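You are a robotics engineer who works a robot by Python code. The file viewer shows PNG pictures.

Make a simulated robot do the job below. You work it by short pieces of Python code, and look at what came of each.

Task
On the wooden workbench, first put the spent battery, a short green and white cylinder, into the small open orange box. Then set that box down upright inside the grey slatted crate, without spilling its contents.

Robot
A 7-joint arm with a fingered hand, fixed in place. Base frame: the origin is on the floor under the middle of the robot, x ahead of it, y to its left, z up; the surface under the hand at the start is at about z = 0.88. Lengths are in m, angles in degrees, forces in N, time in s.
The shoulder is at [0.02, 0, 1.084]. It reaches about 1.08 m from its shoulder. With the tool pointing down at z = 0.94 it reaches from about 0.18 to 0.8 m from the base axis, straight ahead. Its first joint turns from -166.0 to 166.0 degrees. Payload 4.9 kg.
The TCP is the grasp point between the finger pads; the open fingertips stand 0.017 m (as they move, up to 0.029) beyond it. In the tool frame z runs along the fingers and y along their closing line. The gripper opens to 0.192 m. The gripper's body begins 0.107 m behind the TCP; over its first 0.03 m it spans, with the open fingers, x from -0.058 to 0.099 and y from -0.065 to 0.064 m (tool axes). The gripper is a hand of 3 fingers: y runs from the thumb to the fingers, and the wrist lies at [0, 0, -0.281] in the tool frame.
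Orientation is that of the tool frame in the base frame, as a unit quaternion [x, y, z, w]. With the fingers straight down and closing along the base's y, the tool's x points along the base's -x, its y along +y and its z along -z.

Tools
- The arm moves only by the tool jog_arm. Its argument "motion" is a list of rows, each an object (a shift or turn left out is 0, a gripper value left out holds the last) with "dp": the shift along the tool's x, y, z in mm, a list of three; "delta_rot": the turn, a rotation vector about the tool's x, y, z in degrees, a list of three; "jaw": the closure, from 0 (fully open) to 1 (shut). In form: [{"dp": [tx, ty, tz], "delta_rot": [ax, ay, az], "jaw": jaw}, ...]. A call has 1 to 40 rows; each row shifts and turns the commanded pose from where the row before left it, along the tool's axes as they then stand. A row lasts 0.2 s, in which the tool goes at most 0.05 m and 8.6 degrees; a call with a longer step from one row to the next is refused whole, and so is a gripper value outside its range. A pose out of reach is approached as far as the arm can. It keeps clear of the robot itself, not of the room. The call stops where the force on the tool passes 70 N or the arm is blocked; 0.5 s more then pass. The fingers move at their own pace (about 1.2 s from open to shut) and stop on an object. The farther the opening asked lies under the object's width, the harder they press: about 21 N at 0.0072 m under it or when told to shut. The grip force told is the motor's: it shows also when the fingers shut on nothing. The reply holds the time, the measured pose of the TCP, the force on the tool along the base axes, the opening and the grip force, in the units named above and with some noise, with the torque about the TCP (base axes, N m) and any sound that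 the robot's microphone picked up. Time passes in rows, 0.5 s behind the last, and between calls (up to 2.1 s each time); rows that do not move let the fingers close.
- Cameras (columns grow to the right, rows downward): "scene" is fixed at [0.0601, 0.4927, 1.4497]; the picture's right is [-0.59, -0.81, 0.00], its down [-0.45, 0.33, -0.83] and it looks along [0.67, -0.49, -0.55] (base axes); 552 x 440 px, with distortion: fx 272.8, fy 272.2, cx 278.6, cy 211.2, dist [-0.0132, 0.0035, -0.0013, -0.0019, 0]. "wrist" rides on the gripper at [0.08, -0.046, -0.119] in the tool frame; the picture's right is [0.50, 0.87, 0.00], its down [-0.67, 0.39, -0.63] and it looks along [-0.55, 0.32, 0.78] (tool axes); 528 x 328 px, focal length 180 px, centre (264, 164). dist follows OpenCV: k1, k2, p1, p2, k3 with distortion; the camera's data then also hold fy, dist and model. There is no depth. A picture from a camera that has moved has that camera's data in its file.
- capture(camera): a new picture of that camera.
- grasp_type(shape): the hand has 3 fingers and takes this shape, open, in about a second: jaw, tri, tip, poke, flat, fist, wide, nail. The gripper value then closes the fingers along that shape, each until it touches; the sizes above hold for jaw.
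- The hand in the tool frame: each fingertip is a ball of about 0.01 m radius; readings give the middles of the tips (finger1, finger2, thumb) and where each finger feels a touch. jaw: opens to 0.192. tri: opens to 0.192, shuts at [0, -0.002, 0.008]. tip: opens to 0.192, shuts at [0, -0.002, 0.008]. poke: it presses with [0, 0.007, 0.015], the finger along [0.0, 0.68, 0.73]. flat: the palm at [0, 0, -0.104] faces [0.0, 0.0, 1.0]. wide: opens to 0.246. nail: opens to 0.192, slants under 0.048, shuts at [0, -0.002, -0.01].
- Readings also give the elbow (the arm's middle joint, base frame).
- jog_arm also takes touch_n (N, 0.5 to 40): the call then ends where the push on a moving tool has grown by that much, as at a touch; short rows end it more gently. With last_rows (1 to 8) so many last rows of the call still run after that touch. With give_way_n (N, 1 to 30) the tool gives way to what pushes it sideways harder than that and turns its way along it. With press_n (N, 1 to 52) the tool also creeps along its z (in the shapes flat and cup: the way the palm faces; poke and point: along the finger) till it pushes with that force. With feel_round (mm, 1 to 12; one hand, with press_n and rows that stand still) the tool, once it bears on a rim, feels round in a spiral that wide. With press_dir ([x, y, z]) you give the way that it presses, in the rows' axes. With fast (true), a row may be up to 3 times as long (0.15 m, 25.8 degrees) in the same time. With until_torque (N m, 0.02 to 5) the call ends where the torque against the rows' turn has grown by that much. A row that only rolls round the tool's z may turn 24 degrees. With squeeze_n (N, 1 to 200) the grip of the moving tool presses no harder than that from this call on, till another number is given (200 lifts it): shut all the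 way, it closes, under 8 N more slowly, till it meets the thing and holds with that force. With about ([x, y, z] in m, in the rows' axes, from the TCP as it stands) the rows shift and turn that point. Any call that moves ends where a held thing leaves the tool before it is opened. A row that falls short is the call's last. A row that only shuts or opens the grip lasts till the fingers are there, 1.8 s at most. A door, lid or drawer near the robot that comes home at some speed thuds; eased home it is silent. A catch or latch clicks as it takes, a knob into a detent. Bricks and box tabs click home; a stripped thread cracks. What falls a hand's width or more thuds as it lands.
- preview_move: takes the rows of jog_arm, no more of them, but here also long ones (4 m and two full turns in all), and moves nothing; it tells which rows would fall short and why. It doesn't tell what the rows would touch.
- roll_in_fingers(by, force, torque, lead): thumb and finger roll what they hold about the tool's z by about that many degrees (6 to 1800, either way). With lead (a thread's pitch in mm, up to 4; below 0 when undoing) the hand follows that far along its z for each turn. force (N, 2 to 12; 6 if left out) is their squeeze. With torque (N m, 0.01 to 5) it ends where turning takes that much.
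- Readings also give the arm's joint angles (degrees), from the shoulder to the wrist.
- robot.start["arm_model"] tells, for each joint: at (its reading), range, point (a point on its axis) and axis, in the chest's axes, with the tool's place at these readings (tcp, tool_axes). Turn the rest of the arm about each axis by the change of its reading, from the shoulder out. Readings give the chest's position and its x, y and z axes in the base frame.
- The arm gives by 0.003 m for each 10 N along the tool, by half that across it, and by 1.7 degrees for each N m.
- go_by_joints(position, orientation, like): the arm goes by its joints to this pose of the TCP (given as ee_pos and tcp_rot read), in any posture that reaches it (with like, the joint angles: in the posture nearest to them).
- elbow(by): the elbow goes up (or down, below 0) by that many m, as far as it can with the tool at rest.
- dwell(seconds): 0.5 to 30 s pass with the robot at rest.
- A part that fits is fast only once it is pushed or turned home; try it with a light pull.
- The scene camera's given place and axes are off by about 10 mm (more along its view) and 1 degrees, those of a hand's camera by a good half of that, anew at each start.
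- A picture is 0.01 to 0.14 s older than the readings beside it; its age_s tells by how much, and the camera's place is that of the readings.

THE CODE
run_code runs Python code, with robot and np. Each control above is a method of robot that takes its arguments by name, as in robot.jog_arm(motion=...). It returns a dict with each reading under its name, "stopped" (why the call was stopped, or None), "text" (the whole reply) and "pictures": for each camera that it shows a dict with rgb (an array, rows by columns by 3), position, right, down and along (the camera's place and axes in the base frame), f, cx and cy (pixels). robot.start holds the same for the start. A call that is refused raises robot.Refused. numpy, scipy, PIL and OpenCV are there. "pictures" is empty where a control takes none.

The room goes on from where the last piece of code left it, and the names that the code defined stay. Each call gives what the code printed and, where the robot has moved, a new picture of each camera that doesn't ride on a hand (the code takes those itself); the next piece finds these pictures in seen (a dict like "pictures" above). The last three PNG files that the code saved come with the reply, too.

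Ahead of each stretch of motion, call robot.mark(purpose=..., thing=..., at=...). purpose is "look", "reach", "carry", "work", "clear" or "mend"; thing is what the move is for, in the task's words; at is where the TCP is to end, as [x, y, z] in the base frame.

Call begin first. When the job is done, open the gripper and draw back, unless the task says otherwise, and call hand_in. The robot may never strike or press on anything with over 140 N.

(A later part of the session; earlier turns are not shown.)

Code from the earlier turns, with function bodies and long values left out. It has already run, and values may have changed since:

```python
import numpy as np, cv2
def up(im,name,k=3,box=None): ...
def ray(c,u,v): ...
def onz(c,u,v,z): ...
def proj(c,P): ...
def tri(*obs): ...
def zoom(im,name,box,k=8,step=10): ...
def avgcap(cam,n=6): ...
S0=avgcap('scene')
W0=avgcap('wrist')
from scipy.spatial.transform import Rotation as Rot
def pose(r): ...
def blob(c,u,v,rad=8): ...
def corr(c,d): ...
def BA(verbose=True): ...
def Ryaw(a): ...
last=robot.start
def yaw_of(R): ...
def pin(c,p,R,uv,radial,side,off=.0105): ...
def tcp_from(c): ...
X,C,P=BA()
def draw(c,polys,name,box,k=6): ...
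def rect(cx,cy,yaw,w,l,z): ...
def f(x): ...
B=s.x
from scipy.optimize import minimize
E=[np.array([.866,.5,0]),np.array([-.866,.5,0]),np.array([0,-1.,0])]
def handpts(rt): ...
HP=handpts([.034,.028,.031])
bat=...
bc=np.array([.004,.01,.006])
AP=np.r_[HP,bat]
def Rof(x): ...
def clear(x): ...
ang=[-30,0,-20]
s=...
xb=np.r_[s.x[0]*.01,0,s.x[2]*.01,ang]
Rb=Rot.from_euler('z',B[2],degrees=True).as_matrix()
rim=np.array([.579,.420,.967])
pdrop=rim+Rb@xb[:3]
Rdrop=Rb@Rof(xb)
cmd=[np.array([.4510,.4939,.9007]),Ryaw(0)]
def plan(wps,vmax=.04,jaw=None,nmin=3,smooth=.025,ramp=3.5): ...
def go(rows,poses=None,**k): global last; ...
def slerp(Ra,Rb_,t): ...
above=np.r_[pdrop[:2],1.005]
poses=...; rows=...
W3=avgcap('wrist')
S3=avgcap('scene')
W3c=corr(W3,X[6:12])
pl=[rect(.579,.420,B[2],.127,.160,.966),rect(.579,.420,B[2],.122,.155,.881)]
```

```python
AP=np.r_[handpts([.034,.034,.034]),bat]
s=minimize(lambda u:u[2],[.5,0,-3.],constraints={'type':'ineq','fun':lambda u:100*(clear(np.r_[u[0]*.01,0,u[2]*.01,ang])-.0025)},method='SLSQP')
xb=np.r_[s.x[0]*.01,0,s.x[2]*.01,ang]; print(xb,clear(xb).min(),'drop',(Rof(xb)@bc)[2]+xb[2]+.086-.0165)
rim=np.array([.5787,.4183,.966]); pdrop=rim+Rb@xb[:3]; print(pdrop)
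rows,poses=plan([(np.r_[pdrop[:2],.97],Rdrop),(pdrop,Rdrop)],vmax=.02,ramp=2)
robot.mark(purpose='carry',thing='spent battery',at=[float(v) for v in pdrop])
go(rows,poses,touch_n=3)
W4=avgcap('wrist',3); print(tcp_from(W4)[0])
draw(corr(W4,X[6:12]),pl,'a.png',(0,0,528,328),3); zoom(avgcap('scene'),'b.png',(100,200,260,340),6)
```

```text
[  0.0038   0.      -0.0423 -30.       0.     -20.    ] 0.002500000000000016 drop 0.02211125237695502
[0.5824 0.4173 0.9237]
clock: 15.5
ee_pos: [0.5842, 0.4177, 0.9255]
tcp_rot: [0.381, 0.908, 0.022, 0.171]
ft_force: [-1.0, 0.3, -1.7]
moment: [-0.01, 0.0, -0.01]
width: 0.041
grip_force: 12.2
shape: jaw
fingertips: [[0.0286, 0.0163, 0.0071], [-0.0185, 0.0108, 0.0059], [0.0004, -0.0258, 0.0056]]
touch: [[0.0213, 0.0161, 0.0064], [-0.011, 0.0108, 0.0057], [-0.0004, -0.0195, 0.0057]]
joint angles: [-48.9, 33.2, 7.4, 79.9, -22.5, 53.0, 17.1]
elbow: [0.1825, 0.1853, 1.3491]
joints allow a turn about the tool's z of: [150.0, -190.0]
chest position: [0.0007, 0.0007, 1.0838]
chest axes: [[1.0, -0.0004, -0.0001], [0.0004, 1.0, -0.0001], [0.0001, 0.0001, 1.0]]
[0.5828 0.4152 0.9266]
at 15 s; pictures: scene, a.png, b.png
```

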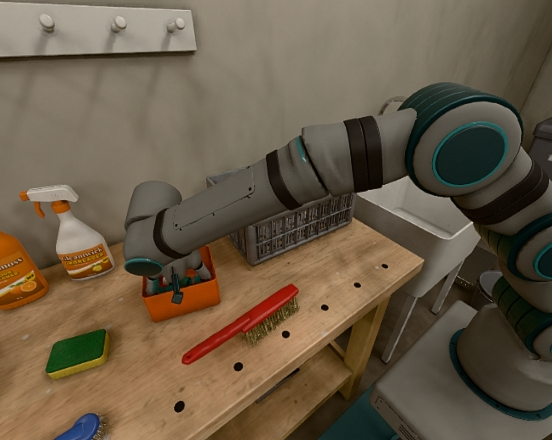

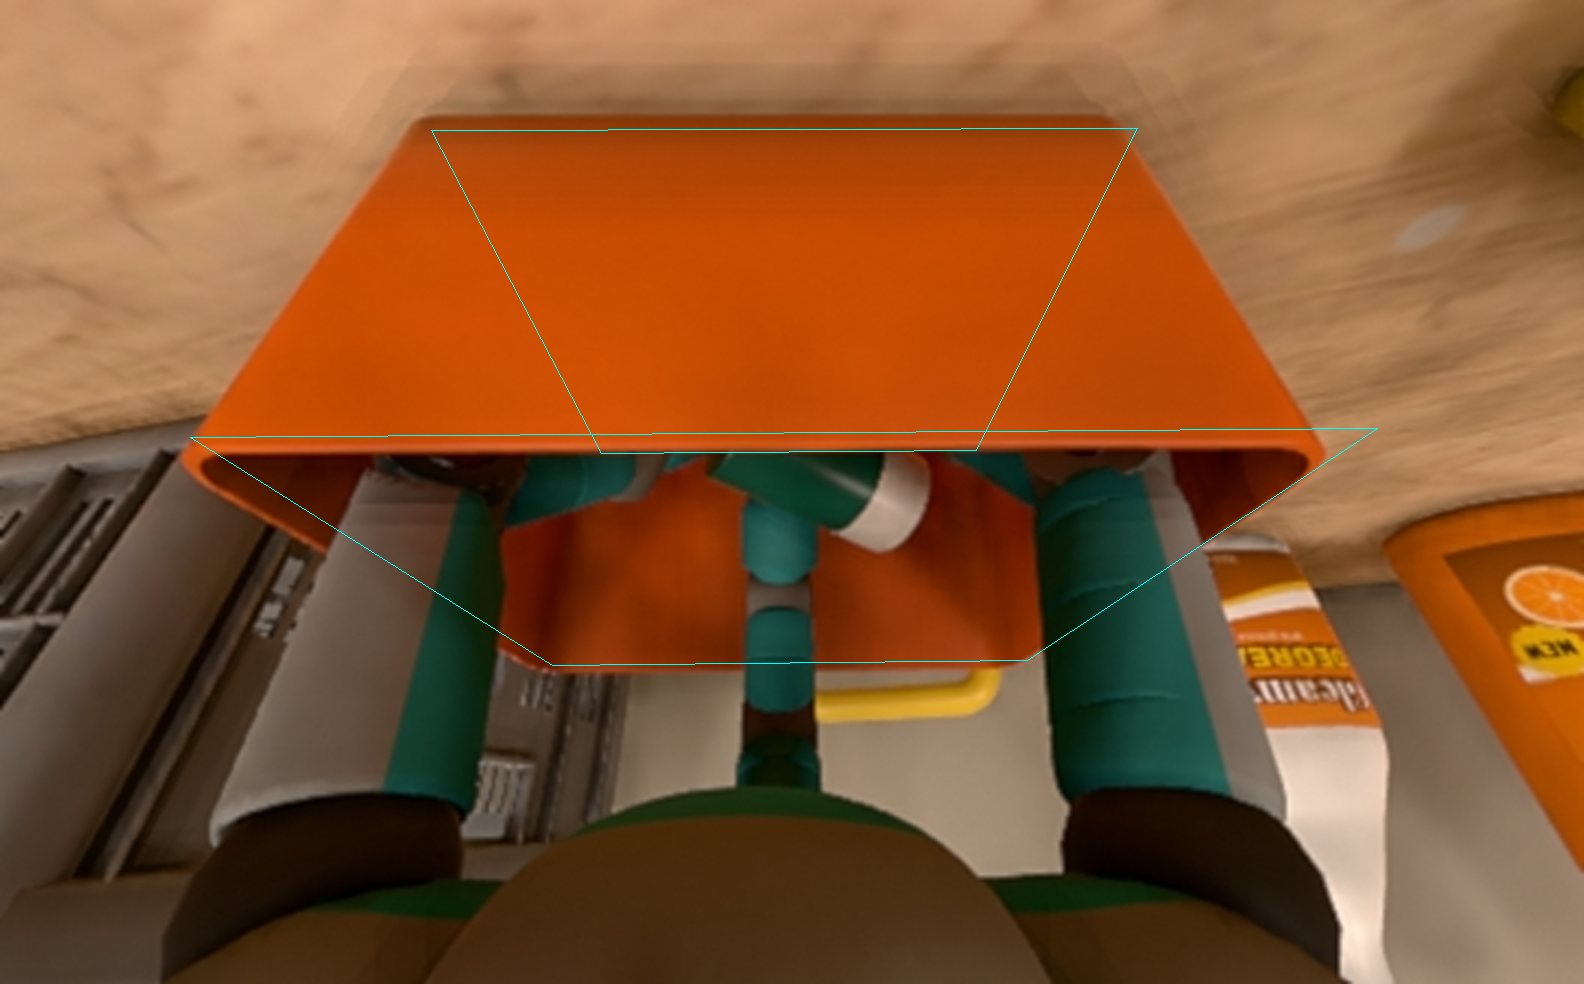

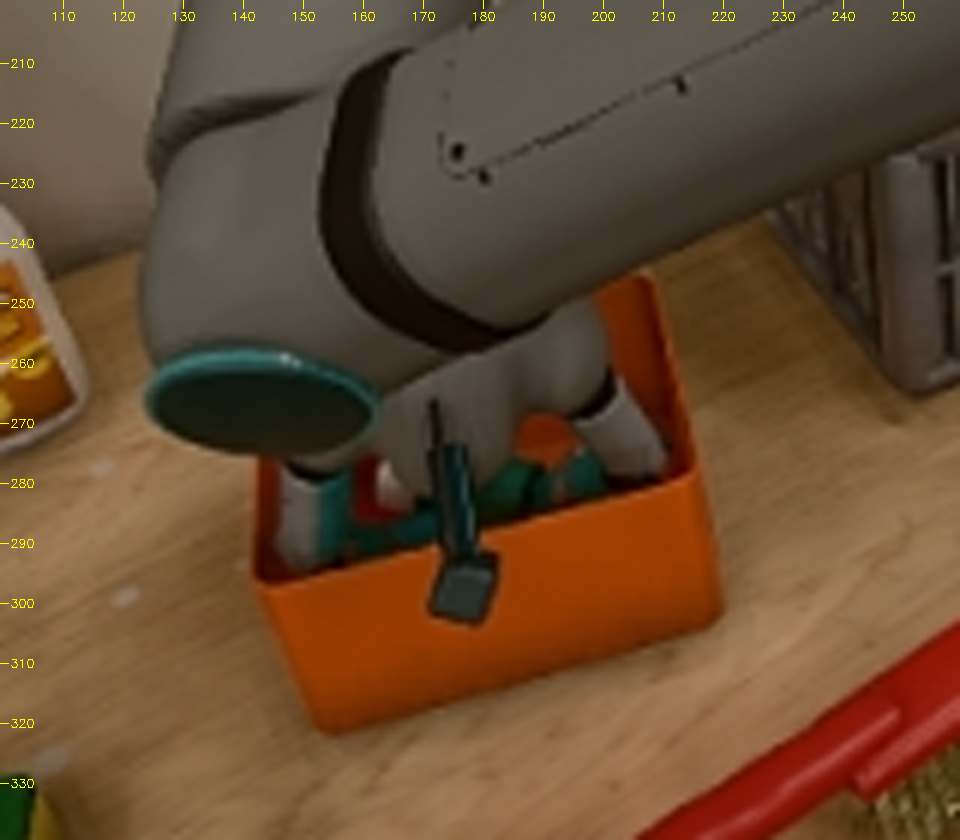

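```python
robot.mark(purpose='clear',thing='spent battery',at=[float(v) for v in pdrop])
go([{'jaw':.74},{}])
W5=avgcap('wrist',3)
up(W5,'a.png',3); zoom(avgcap('scene'),'b.png',(100,200,260,340),6)
```

```text
clock: 16.6
ee_pos: [0.5841, 0.4179, 0.9252]
tcp_rot: [0.381, 0.908, 0.022, 0.171]
ft_force: [0.6, 0.6, -0.5]
mean force: [-0.12, -0.02, -0.78]
moment: [-0.02, 0.01, 0.0]
width: 0.0507
grip_force: 0.1
shape: jaw
fingertips: [[0.0291, 0.0168, 0.0065], [-0.0271, 0.0159, 0.0058], [-0.0005, -0.0323, 0.0066]]
touch: [-, [-0.0598, 0.034, -0.0232], -]
joint angles: [-48.9, 33.2, 7.4, 79.9, -22.6, 52.8, 17.1]
elbow: [0.1825, 0.1853, 1.3491]
joints allow a turn about the tool's z of: [150.0, -190.0]
chest position: [0.0007, 0.0007, 1.0838]
chest axes: [[1.0, -0.0004, -0.0001], [0.0004, 1.0, -0.0001], [0.0001, 0.0001, 1.0]]
at 17 s; pictures: scene, a.png, b.png
```

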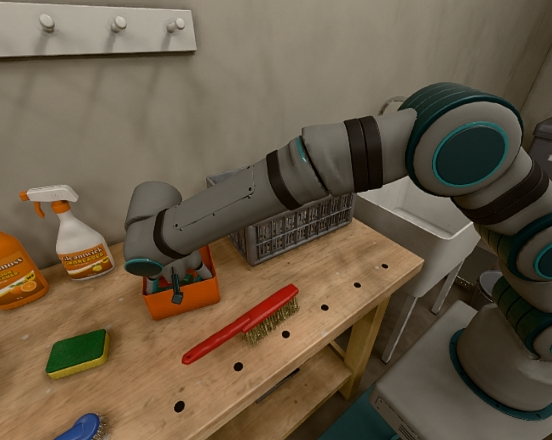

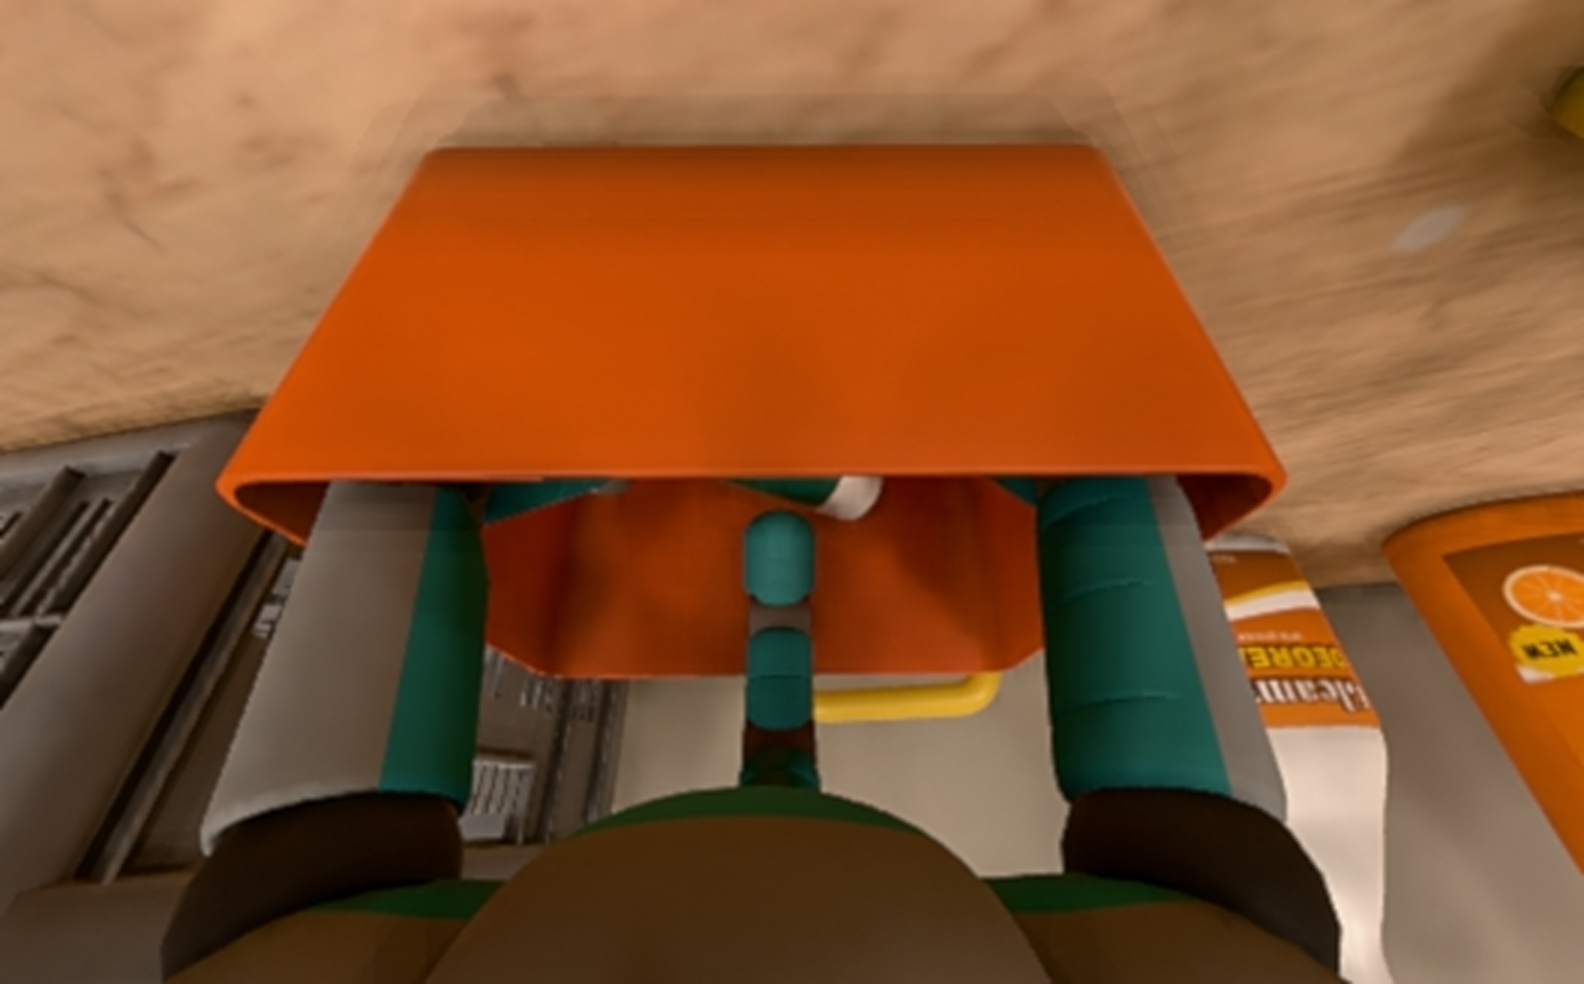

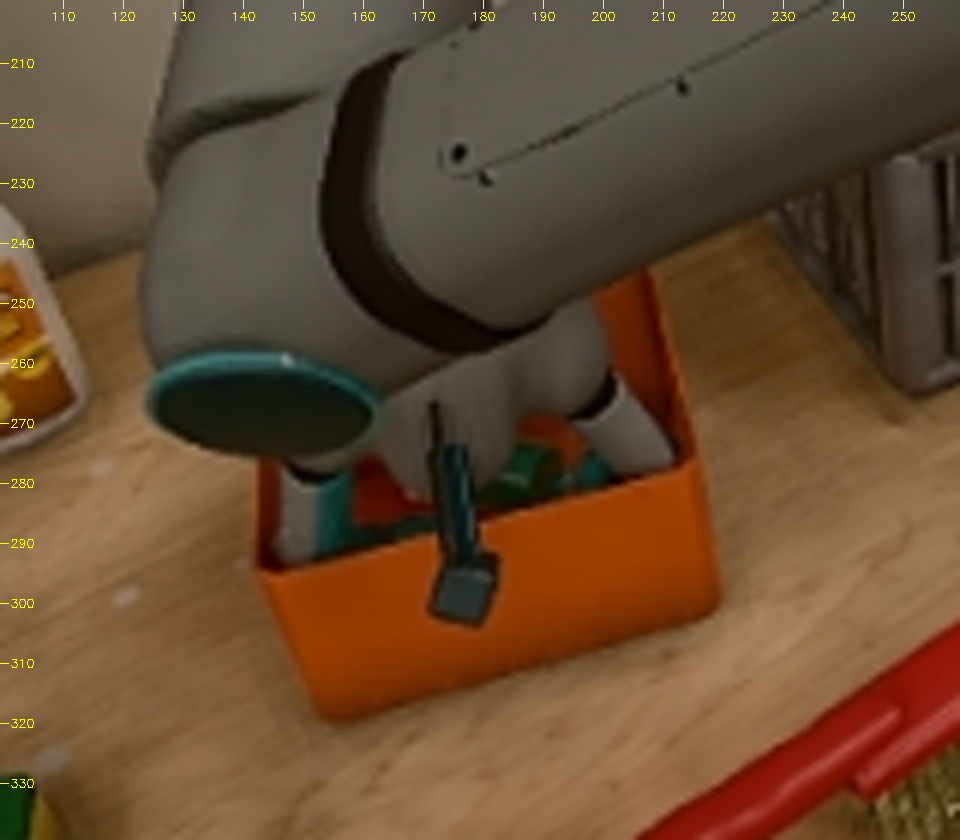

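```python
Rg=Ryaw(B[2])
over=np.array([.5825,.412,1.025])
rows,poses=plan([(np.r_[cmd[0][:2]+[.001,0],1.0],Rdrop),(over,Rg)],vmax=.035,smooth=.015,jaw=lambda t,p:.74*(1-np.clip((t-.36)/.55,0,1)))
for r,(p,R) in zip(rows,poses): print(p,round(r['jaw'],2),np.round(r['delta_rot'],1))
robot.mark(purpose='reach',thing='orange box',at=[.5825,.412,.946])
go(rows,poses)
W6=avgcap('wrist'); S6=avgcap('scene'); r6=last; print(tcp_from(W6)[0])
pl=[rect(.584,.4168,B[2],.127,.160,.968),rect(.584,.4168,B[2],.127,.160,.878)]
draw(corr(W6,X[6:12]),pl,'a.png',(0,0,528,328),3); draw(corr(S6,X[:6]),pl,'b.png',(100,180,260,340),6)
```

```text
[0.5825 0.4173 0.9323] 0.74 [0. 0. 0.]
[0.5827 0.4173 0.9495] 0.74 [0. 0. 0.]
[0.583  0.4173 0.9752] 0.74 [0. 0. 0.]
[0.5833 0.417  1.0009] 0.74 [ 0.3  1.1 -1.6]
[0.5832 0.4161 1.0055] 0.63 [ 0.9  3.2 -4.9]
[0.583  0.4152 1.0096] 0.47 [ 0.9  3.2 -4.9]
[0.5829 0.4144 1.0138] 0.31 [ 0.9  3.2 -4.9]
[0.5827 0.4135 1.0179] 0.15 [ 0.9  3.2 -4.9]
[0.5826 0.4127 1.0215] 0.02 [ 0.7  2.8 -4.2]
[0.5825 0.4122 1.0238] 0.0 [ 0.5  1.8 -2.8]
[0.5825 0.412  1.025 ] 0.0 [ 0.2  0.9 -1.4]
clock: 19.4
ee_pos: [0.5826, 0.4114, 1.0251]
tcp_rot: [0.137, 0.991, 0.001, 0.0]
ft_force: [0.2, -0.7, 0.2]
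moment: [0.0, -0.02, 0.03]
width: 0.1906
grip_force: 0.0
shape: jaw
fingertips: [[0.0921, 0.0528, 0.007], [-0.0913, 0.0525, 0.0082], [0.0004, -0.1047, 0.0082]]
joint angles: [-41.8, 42.9, -2.5, 58.0, 0.1, 81.6, -32.5]
elbow: [0.2225, 0.1806, 1.3284]
joints allow a turn about the tool's z of: [200.0, -140.0]
chest position: [0.0007, 0.0007, 1.0838]
chest axes: [[1.0, -0.0004, -0.0001], [0.0004, 1.0, -0.0001], [0.0001, 0.0001, 1.0]]
[0.5828 0.4101 1.0262]
at 19 s; pictures: scene, a.png, b.png
```

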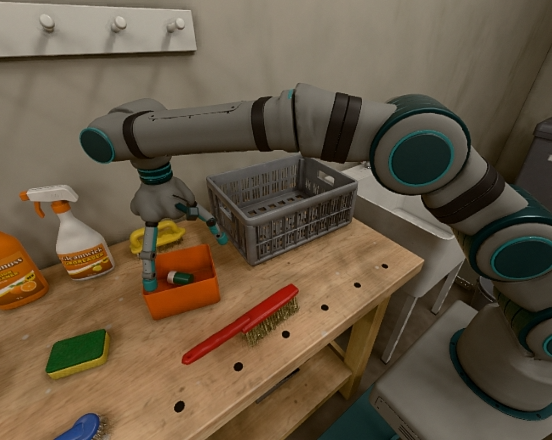

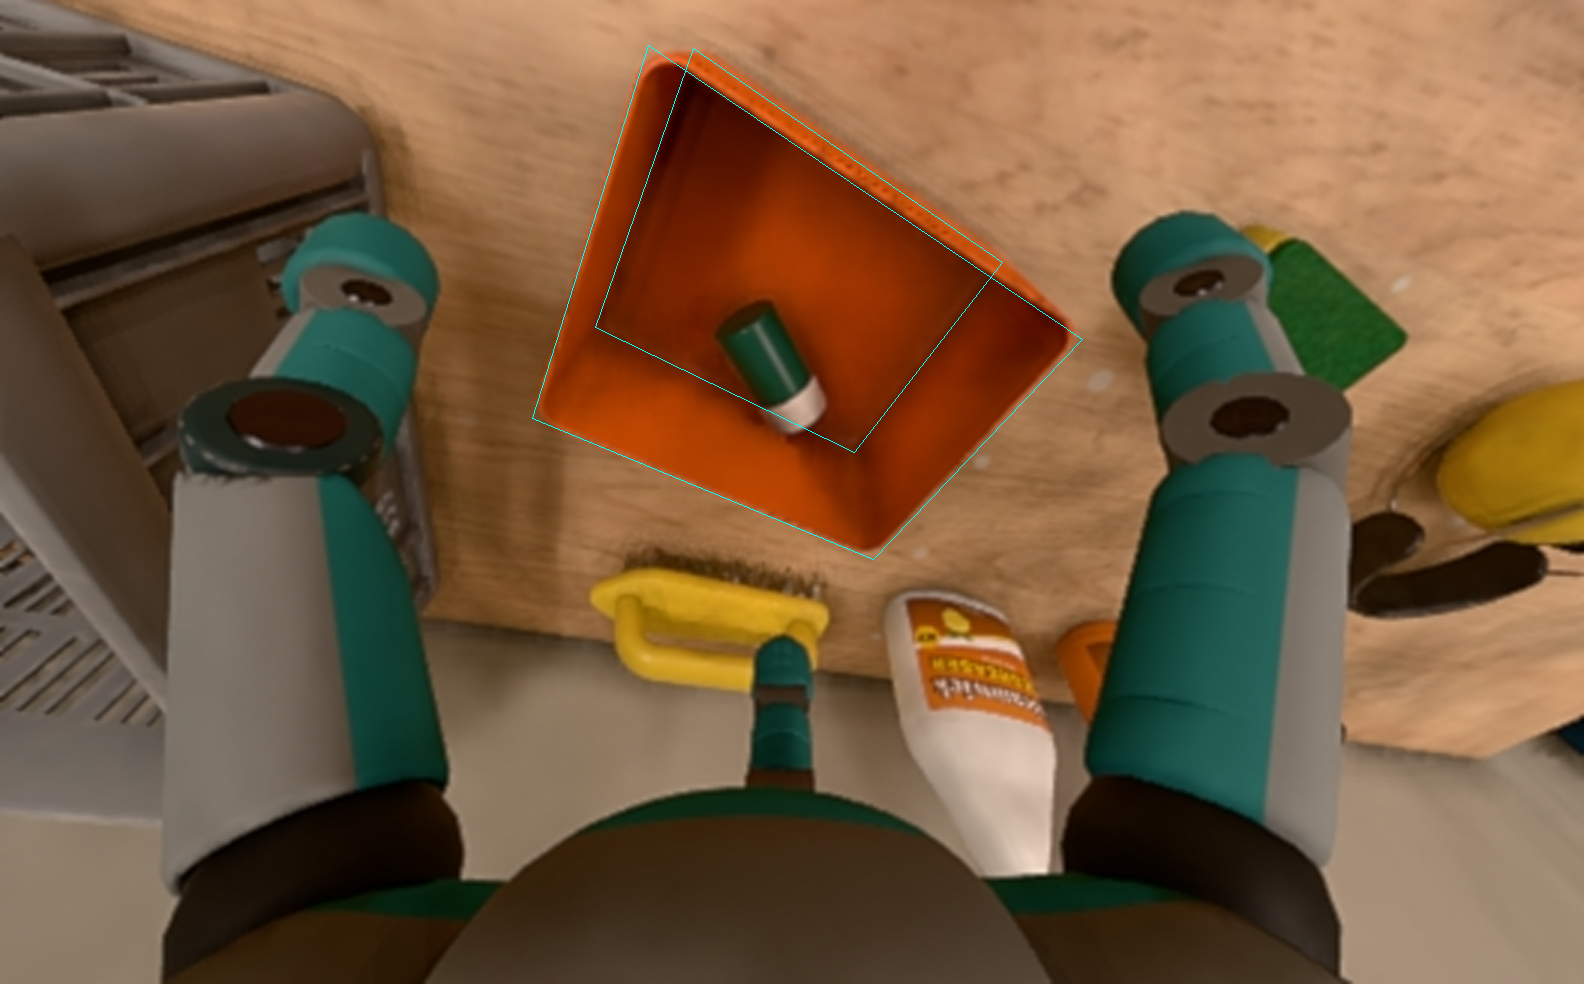

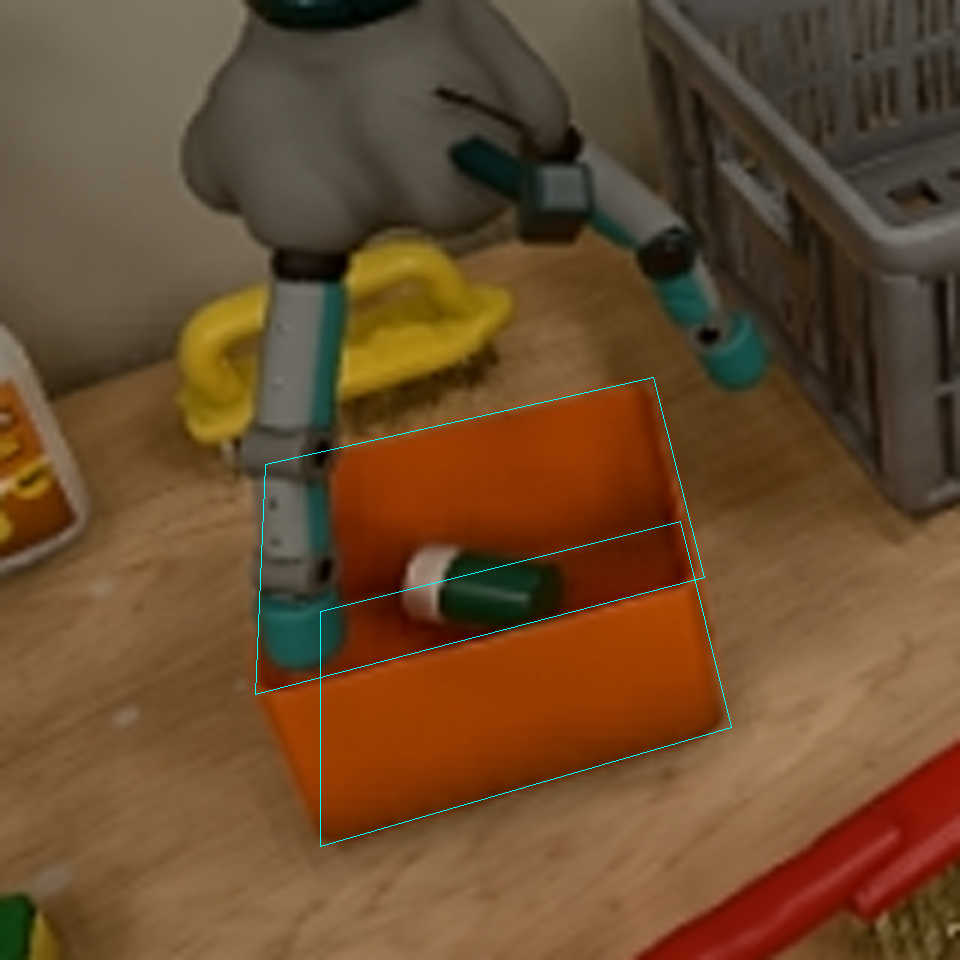

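```python
g=np.array([.5828,.4125,.944])
rows,poses=plan([(g,Rg)],vmax=.025,ramp=2.5)
rows+=[{},{'jaw':1.0}]
robot.mark(purpose='reach',thing='orange box',at=[float(v) for v in g])
go(rows,poses,squeeze_n=14)
W7=avgcap('wrist'); S7=avgcap('scene'); r7=last
draw(corr(W7,X[6:12]),pl,'a.png',(0,0,528,328),3); draw(corr(S7,X[:6]),pl,'b.png',(100,180,260,340),6)
# crate outline
Sc=corr(S0,X[:6]); zc=1.042
cr=[onz(Sc,*uv,zc) for uv in [(246.5,220.5),(357.5,181),(302,153.3),(205.7,176.5)]]
print(np.array(cr),np.mean(cr,0))
print([onz(Sc,*uv,.878) for uv in [(252,265.7),(350.5,222.5),(212,217)]])
draw(corr(W0,X[6:12]),[cr],'c.png',(0,0,360,260),4)
```

```text
clock: 23.3
ee_pos: [0.5813, 0.4128, 0.9442]
tcp_rot: [0.138, 0.99, 0.001, 0.0]
ft_force: [-0.4, 0.1, 0.4]
mean force: [-0.07, -0.11, -0.17]
moment: [0.06, -0.04, 0.05]
width: 0.1509
grip_force: 13.7
shape: jaw
fingertips: [[0.0758, 0.0429, 0.0078], [-0.0694, 0.0386, 0.0079], [0.0, -0.084, 0.0078]]
touch: [[0.0675, 0.0421, 0.0083], [-0.0629, 0.0386, 0.0077], [0.0009, -0.0767, 0.0075]]
joint angles: [-41.9, 43.3, 1.6, 62.7, 0.1, 72.3, -32.3]
elbow: [0.2269, 0.1884, 1.3174]
joints allow a turn about the tool's z of: [200.0, -140.0]
chest position: [0.0007, 0.0007, 1.0838]
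chest axes: [[1.0, -0.0004, -0.0001], [0.0004, 1.0, -0.0001], [0.0001, 0.0001, 1.0]]
[[ 0.5584  0.2379  1.042 ]
 [ 0.5359 -0.1572  1.042 ]
 [ 0.8166 -0.1648  1.042 ]
 [ 0.8486  0.2191  1.042 ]] [0.6899 0.0337 1.042 ]
[array([0.5599, 0.2308, 0.878 ]), array([ 0.5348, -0.1593,  0.878 ]), array([0.8528, 0.2188, 0.878 ])]
at 23 s; pictures: scene, a.png, b.png, c.png
```

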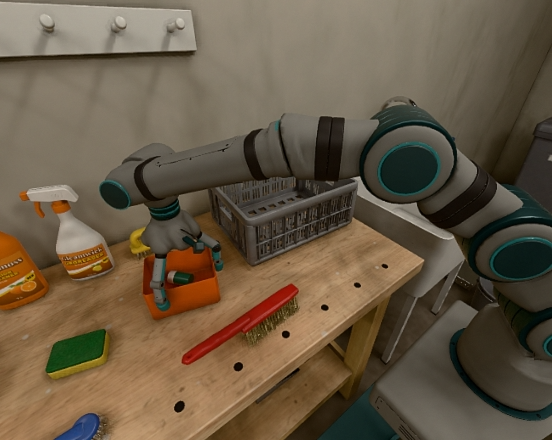

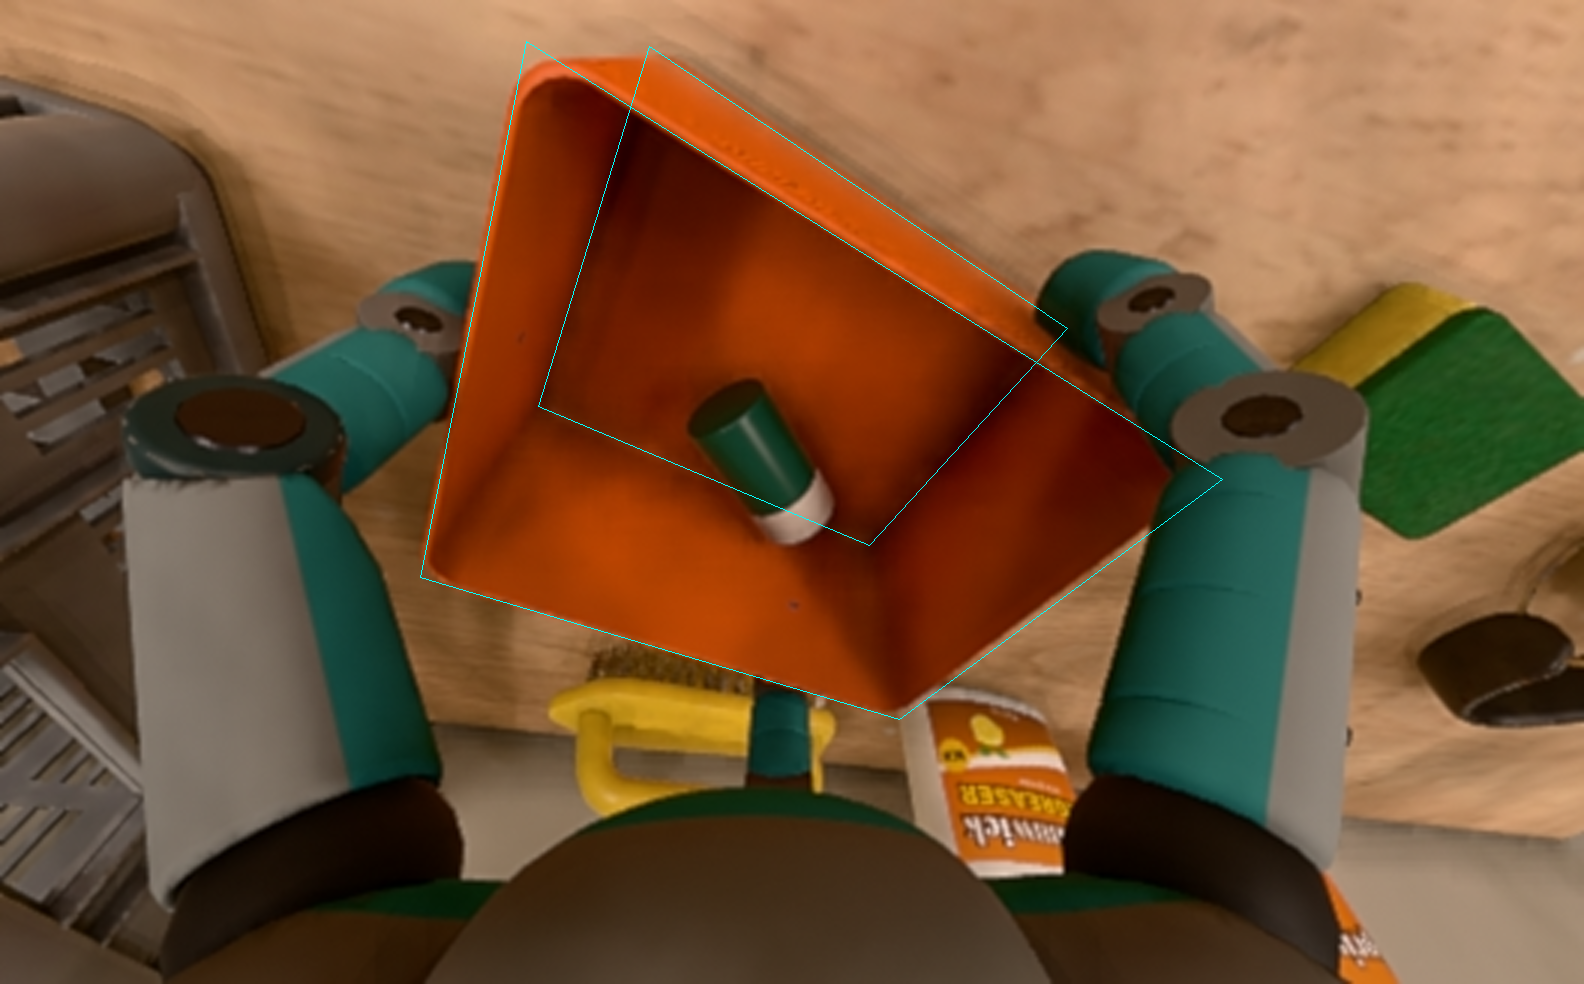

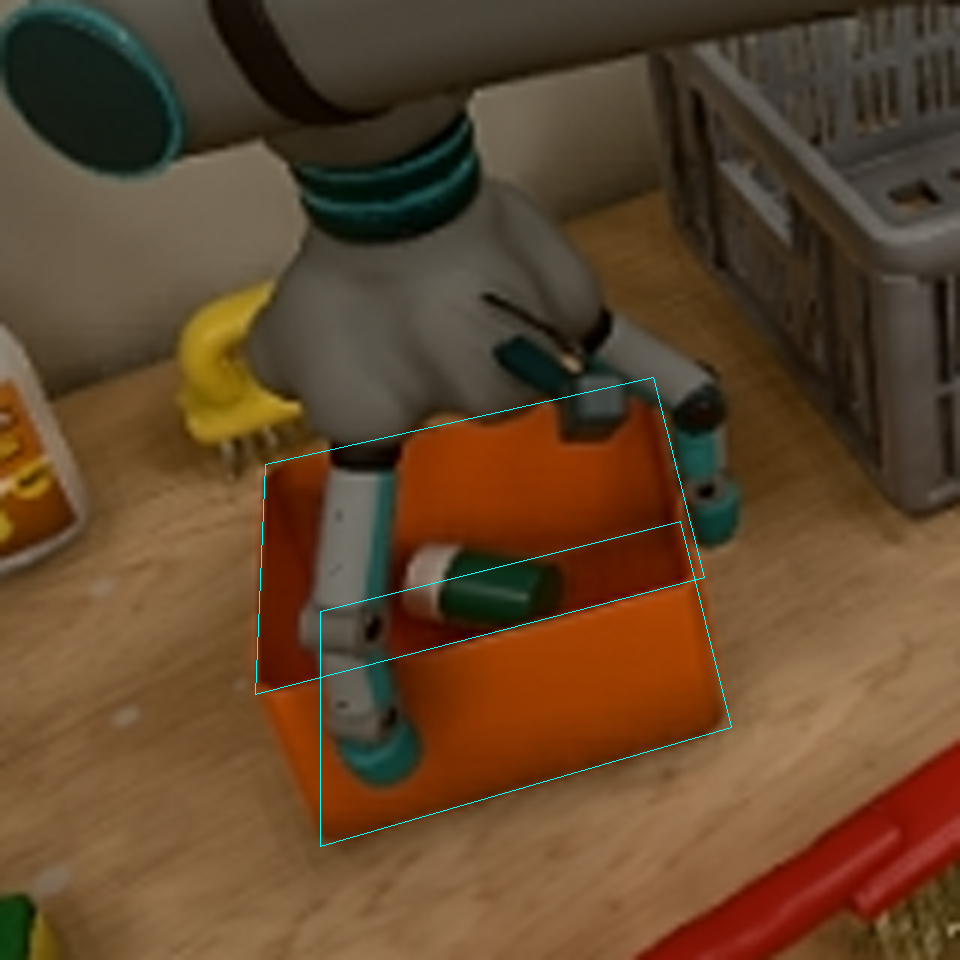

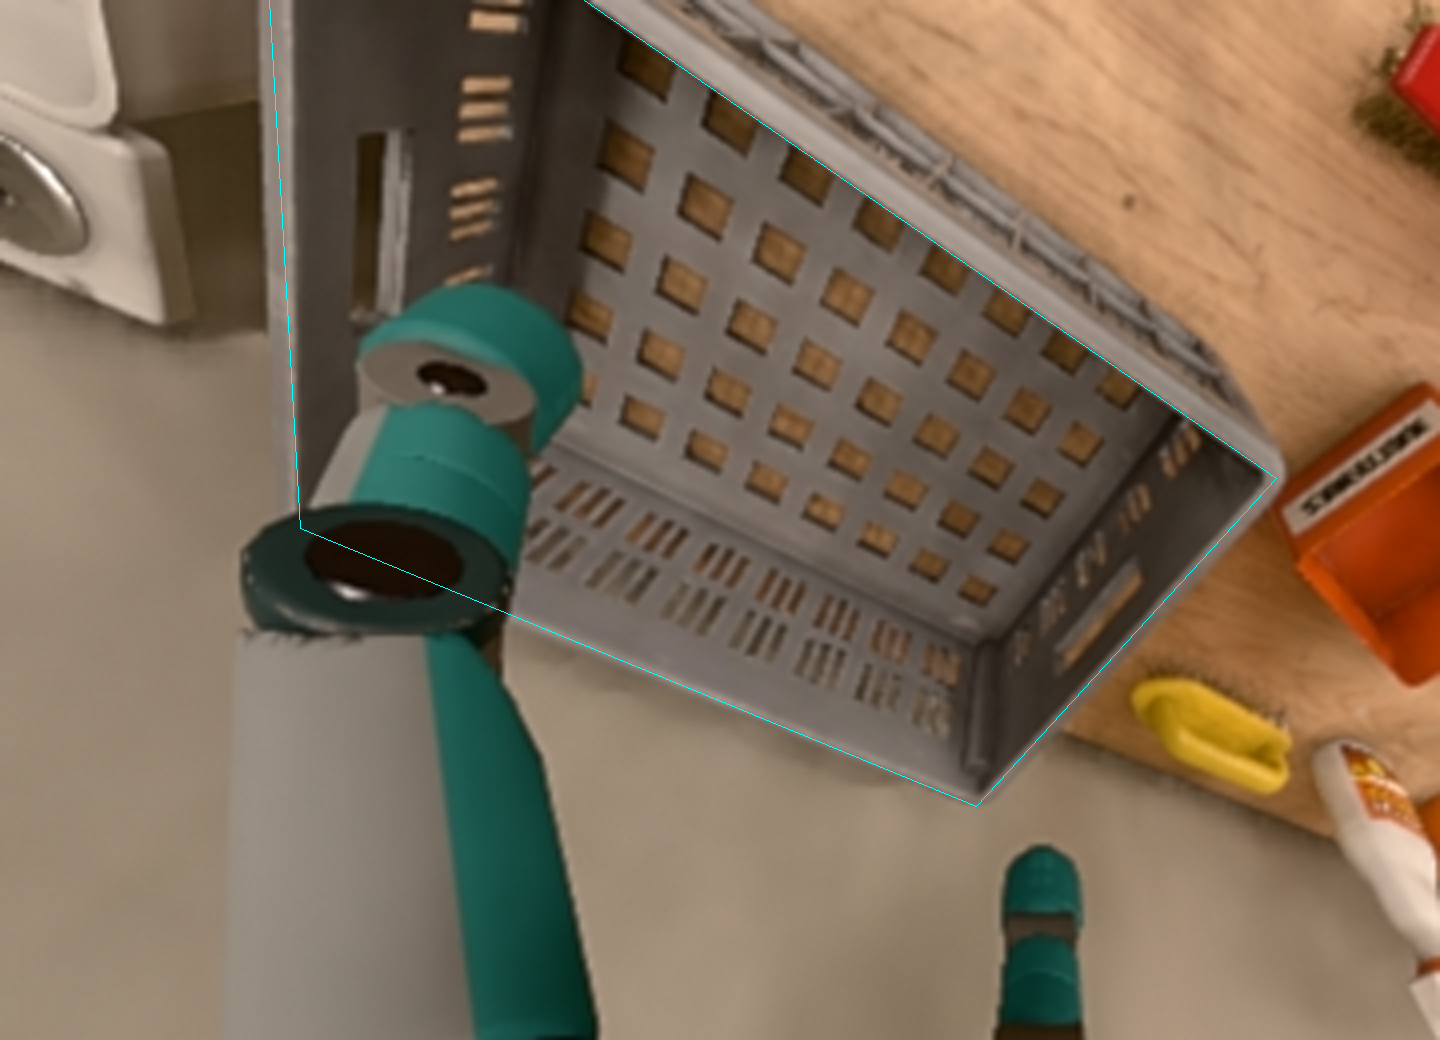

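```python
Rc_=Ryaw(-3.7); place=np.array([.685,.045,.95])
rows,poses=plan([([.583,.408,1.11],Rg),([.60,.34,1.16],slerp(Rg,Rc_,.2)),([.675,.075,1.16],Rc_),([.685,.045,1.11],Rc_),([.685,.045,.975],Rc_)],vmax=.034,smooth=.04,ramp=4.5)
print(len(rows))
for p,R in poses: print(p,'bottom',round(p[2]-.066,3))
pv=robot.preview_move(motion=rows); print(pv['text'])
if 'every row is in reach' in pv['text']:
    robot.mark(purpose='carry',thing='orange box',at=[float(v) for v in place])
    go(rows,poses)
    W8=avgcap('wrist'); S8=avgcap('scene'); up(W8,'a.png',3); zoom(S8,'b.png',(190,100,380,280),6)
```

```text
25
[0.5828 0.4123 0.9514] bottom 0.885
[0.5828 0.4119 0.9661] bottom 0.9
[0.5829 0.4113 0.9881] bottom 0.922
[0.5829 0.4105 1.0175] bottom 0.952
[0.5829 0.4096 1.0506] bottom 0.985
[0.5832 0.4078 1.0837] bottom 1.018
[0.5861 0.3957 1.1139] bottom 1.048
[0.5919 0.3724 1.1362] bottom 1.07
[0.599  0.3448 1.152 ] bottom 1.086
[0.6073 0.3142 1.1594] bottom 1.093
[0.6162 0.2828 1.16  ] bottom 1.094
[0.6251 0.2514 1.16  ] bottom 1.094
[0.634 0.22  1.16 ] bottom 1.094
[0.6428 0.1887 1.16  ] bottom 1.094
[0.6517 0.1573 1.16  ] bottom 1.094
[0.6606 0.1259 1.16  ] bottom 1.094
[0.6695 0.0946 1.1579] bottom 1.092
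[0.6777 0.0672 1.1424] bottom 1.076
[0.6828 0.0517 1.114 ] bottom 1.048
[0.6849 0.0454 1.0817] bottom 1.016
[0.685  0.045  1.0486] bottom 0.983
[0.685  0.045  1.0191] bottom 0.953
[0.685  0.045  0.9971] bottom 0.931
[0.685  0.045  0.9824] bottom 0.916
[0.685 0.045 0.975] bottom 0.909
every row is in reach
fingertips at the last pose, as now bent (base frame): [[0.612, 0.092, 0.966], [0.756, 0.079, 0.966], [0.679, -0.039, 0.966]]
clock: 28.7
ee_pos: [0.6863, 0.0444, 0.9737]
tcp_rot: [0.031, 1.0, 0.002, -0.002]
ft_force: [-0.2, -0.2, -3.4]
moment: [-0.02, 0.0, 0.0]
width: 0.1483
grip_force: 13.5
shape: jaw
fingertips: [[0.0759, 0.0437, 0.0086], [-0.0684, 0.0398, 0.0076], [0.0003, -0.0821, 0.0084]]
touch: [[0.0681, 0.0438, 0.0081], [-0.0624, 0.04, 0.008], [-0.0002, -0.0744, 0.0082]]
joint angles: [-9.5, 40.6, -6.2, 73.7, 0.3, 72.1, -77.0]
elbow: [0.2674, 0.0409, 1.3484]
joints allow a turn about the tool's z of: [250.0, -90.0]
chest position: [0.0007, 0.0006, 1.0838]
chest axes: [[1.0, -0.0004, -0.0001], [0.0004, 1.0, 0.0], [0.0001, 0.0, 1.0]]
at 29 s; pictures: scene, a.png, b.png
```

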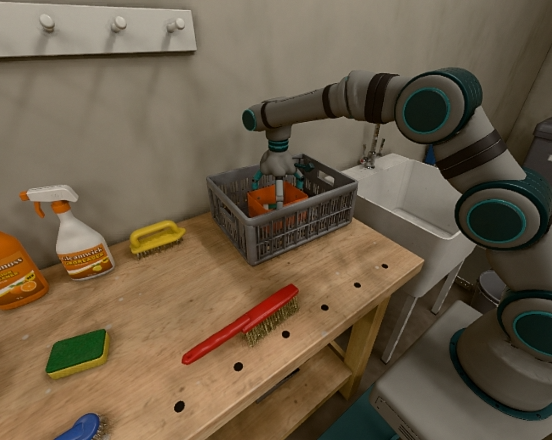

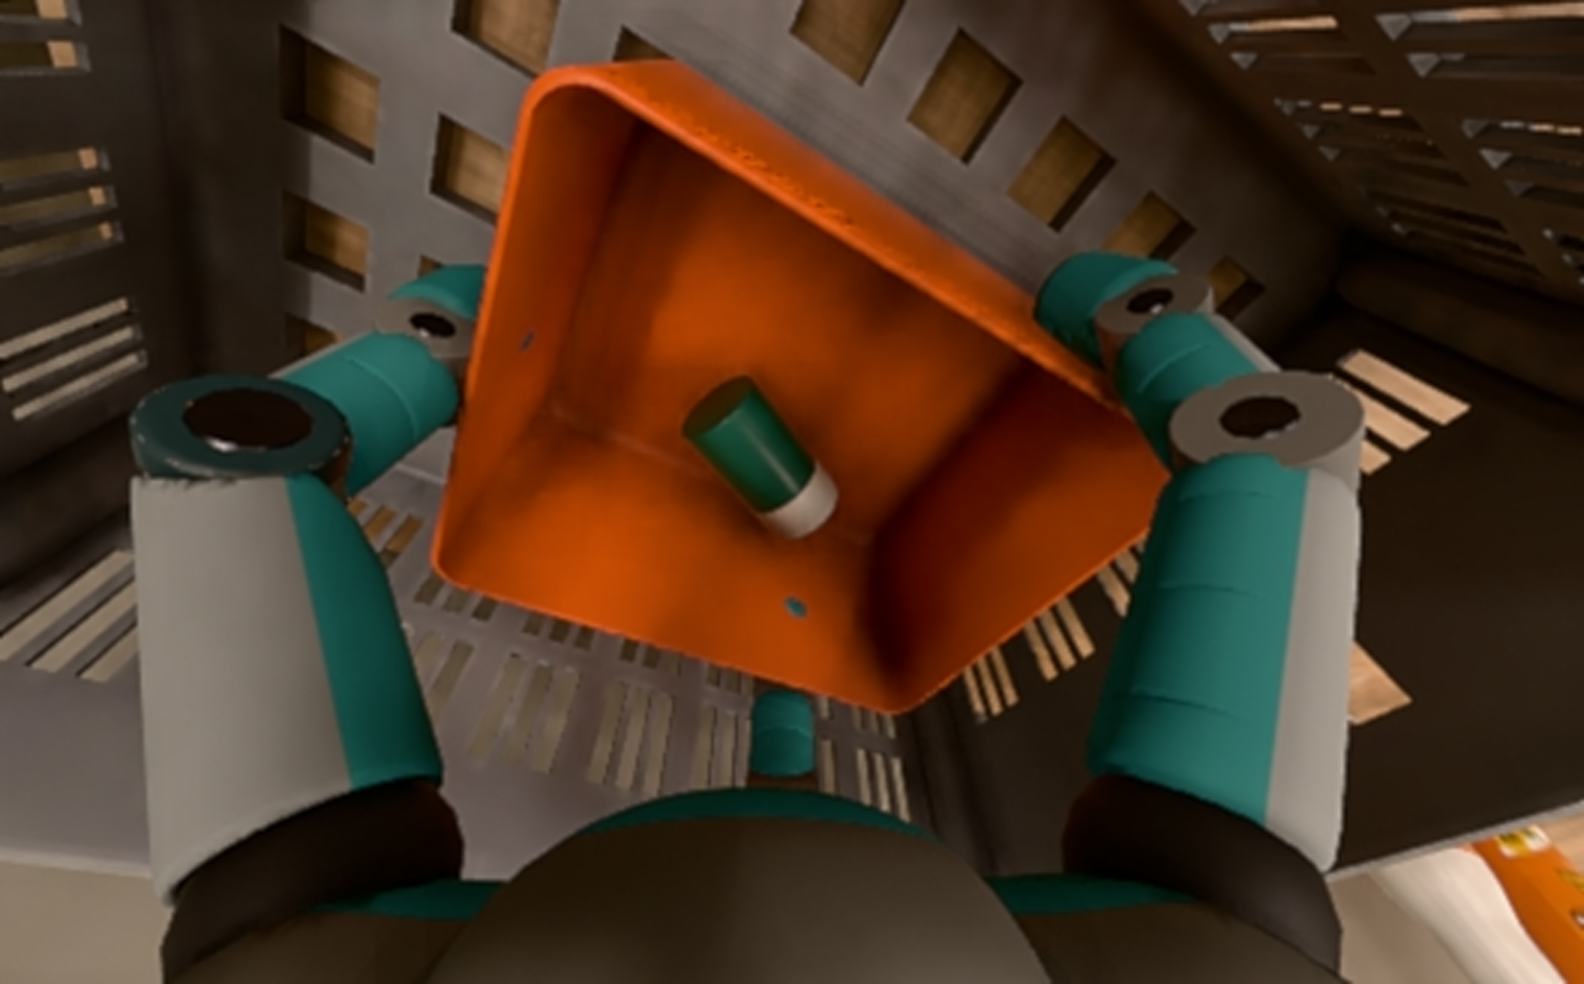

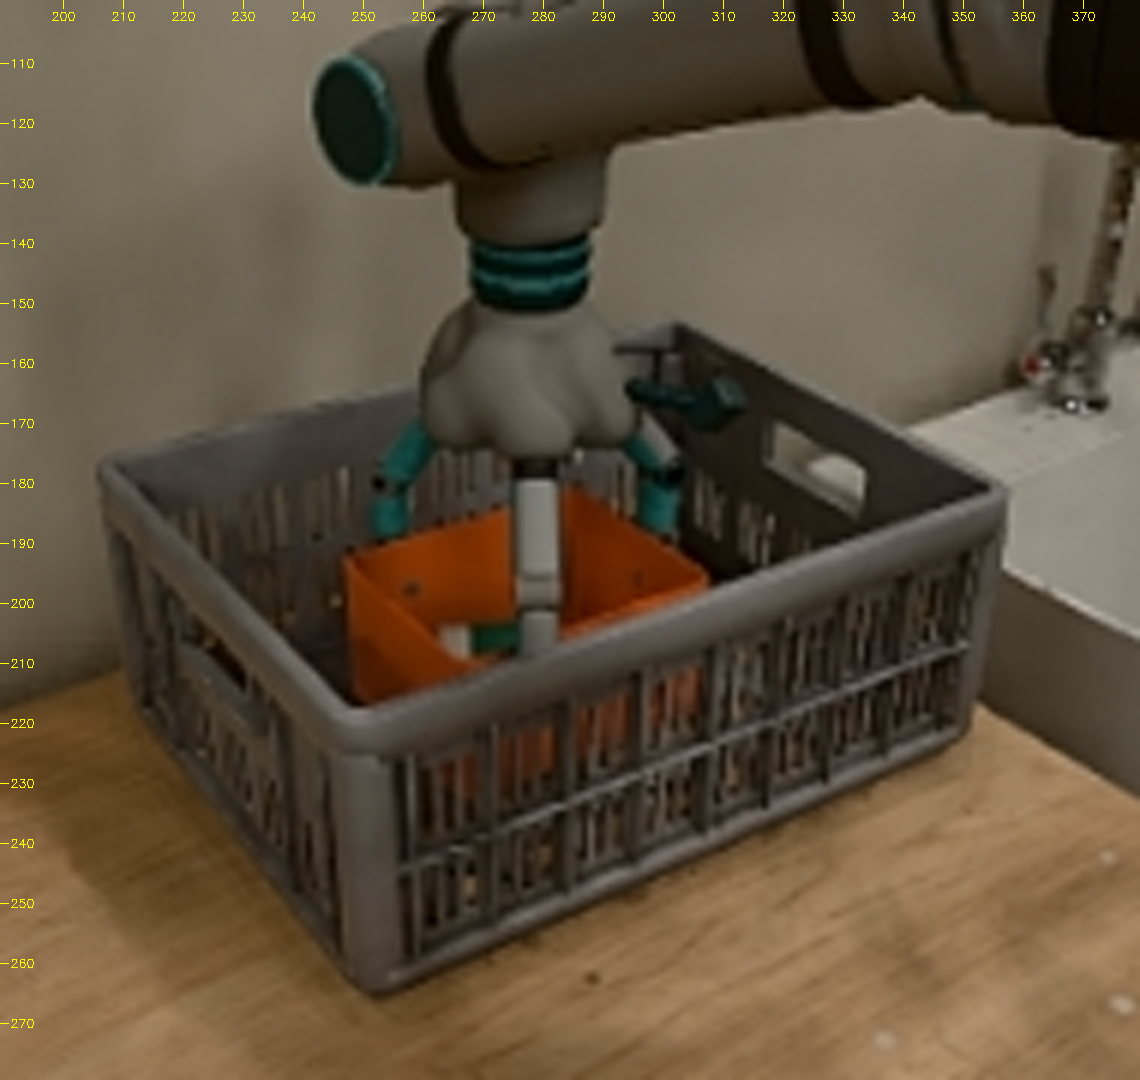

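```python
rows=[{'dp':[0,0,d]} for d in [4,4,4,3,3,2.5,2.5,2,2,2,2,2,2]]
robot.mark(purpose='carry',thing='orange box',at=[.685,.045,.95])
go(rows,touch_n=2.5)
print(last['stopped'])
W9=avgcap('wrist',3); up(W9,'a.png',3); print(tcp_from(W9)[0])
```

```text
clock: 30.7
ee_pos: [0.6856, 0.0432, 0.9574]
tcp_rot: [0.031, 1.0, 0.001, -0.001]
ft_force: [-0.4, -0.7, -1.7]
moment: [-0.07, -0.01, -0.02]
width: 0.1482
grip_force: 13.9
shape: jaw
fingertips: [[0.0759, 0.0437, 0.0086], [-0.0691, 0.04, 0.0086], [0.0003, -0.0821, 0.0084]]
touch: [[0.0675, 0.0435, 0.0077], [-0.0618, 0.0401, 0.0079], [-0.0003, -0.075, 0.008]]
joint angles: [-9.6, 40.7, -5.2, 74.5, 0.1, 70.1, -76.9]
elbow: [0.2727, 0.0414, 1.3419]
joints allow a turn about the tool's z of: [250.0, -90.0]
chest position: [0.0007, 0.0007, 1.0838]
chest axes: [[1.0, -0.0004, -0.0001], [0.0004, 1.0, 0.0], [0.0001, 0.0, 1.0]]
stopped in row 8: the force on the tool changed by as much as was asked; the commanded pose now lies on the row's line, as far along as the tool got
stopped in row 8: the force on the tool changed by as much as was asked; the commanded pose now lies on the row's line, as far along as the tool got
[0.6873 0.0427 0.9595]
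at 31 s; pictures: scene, a.png
```

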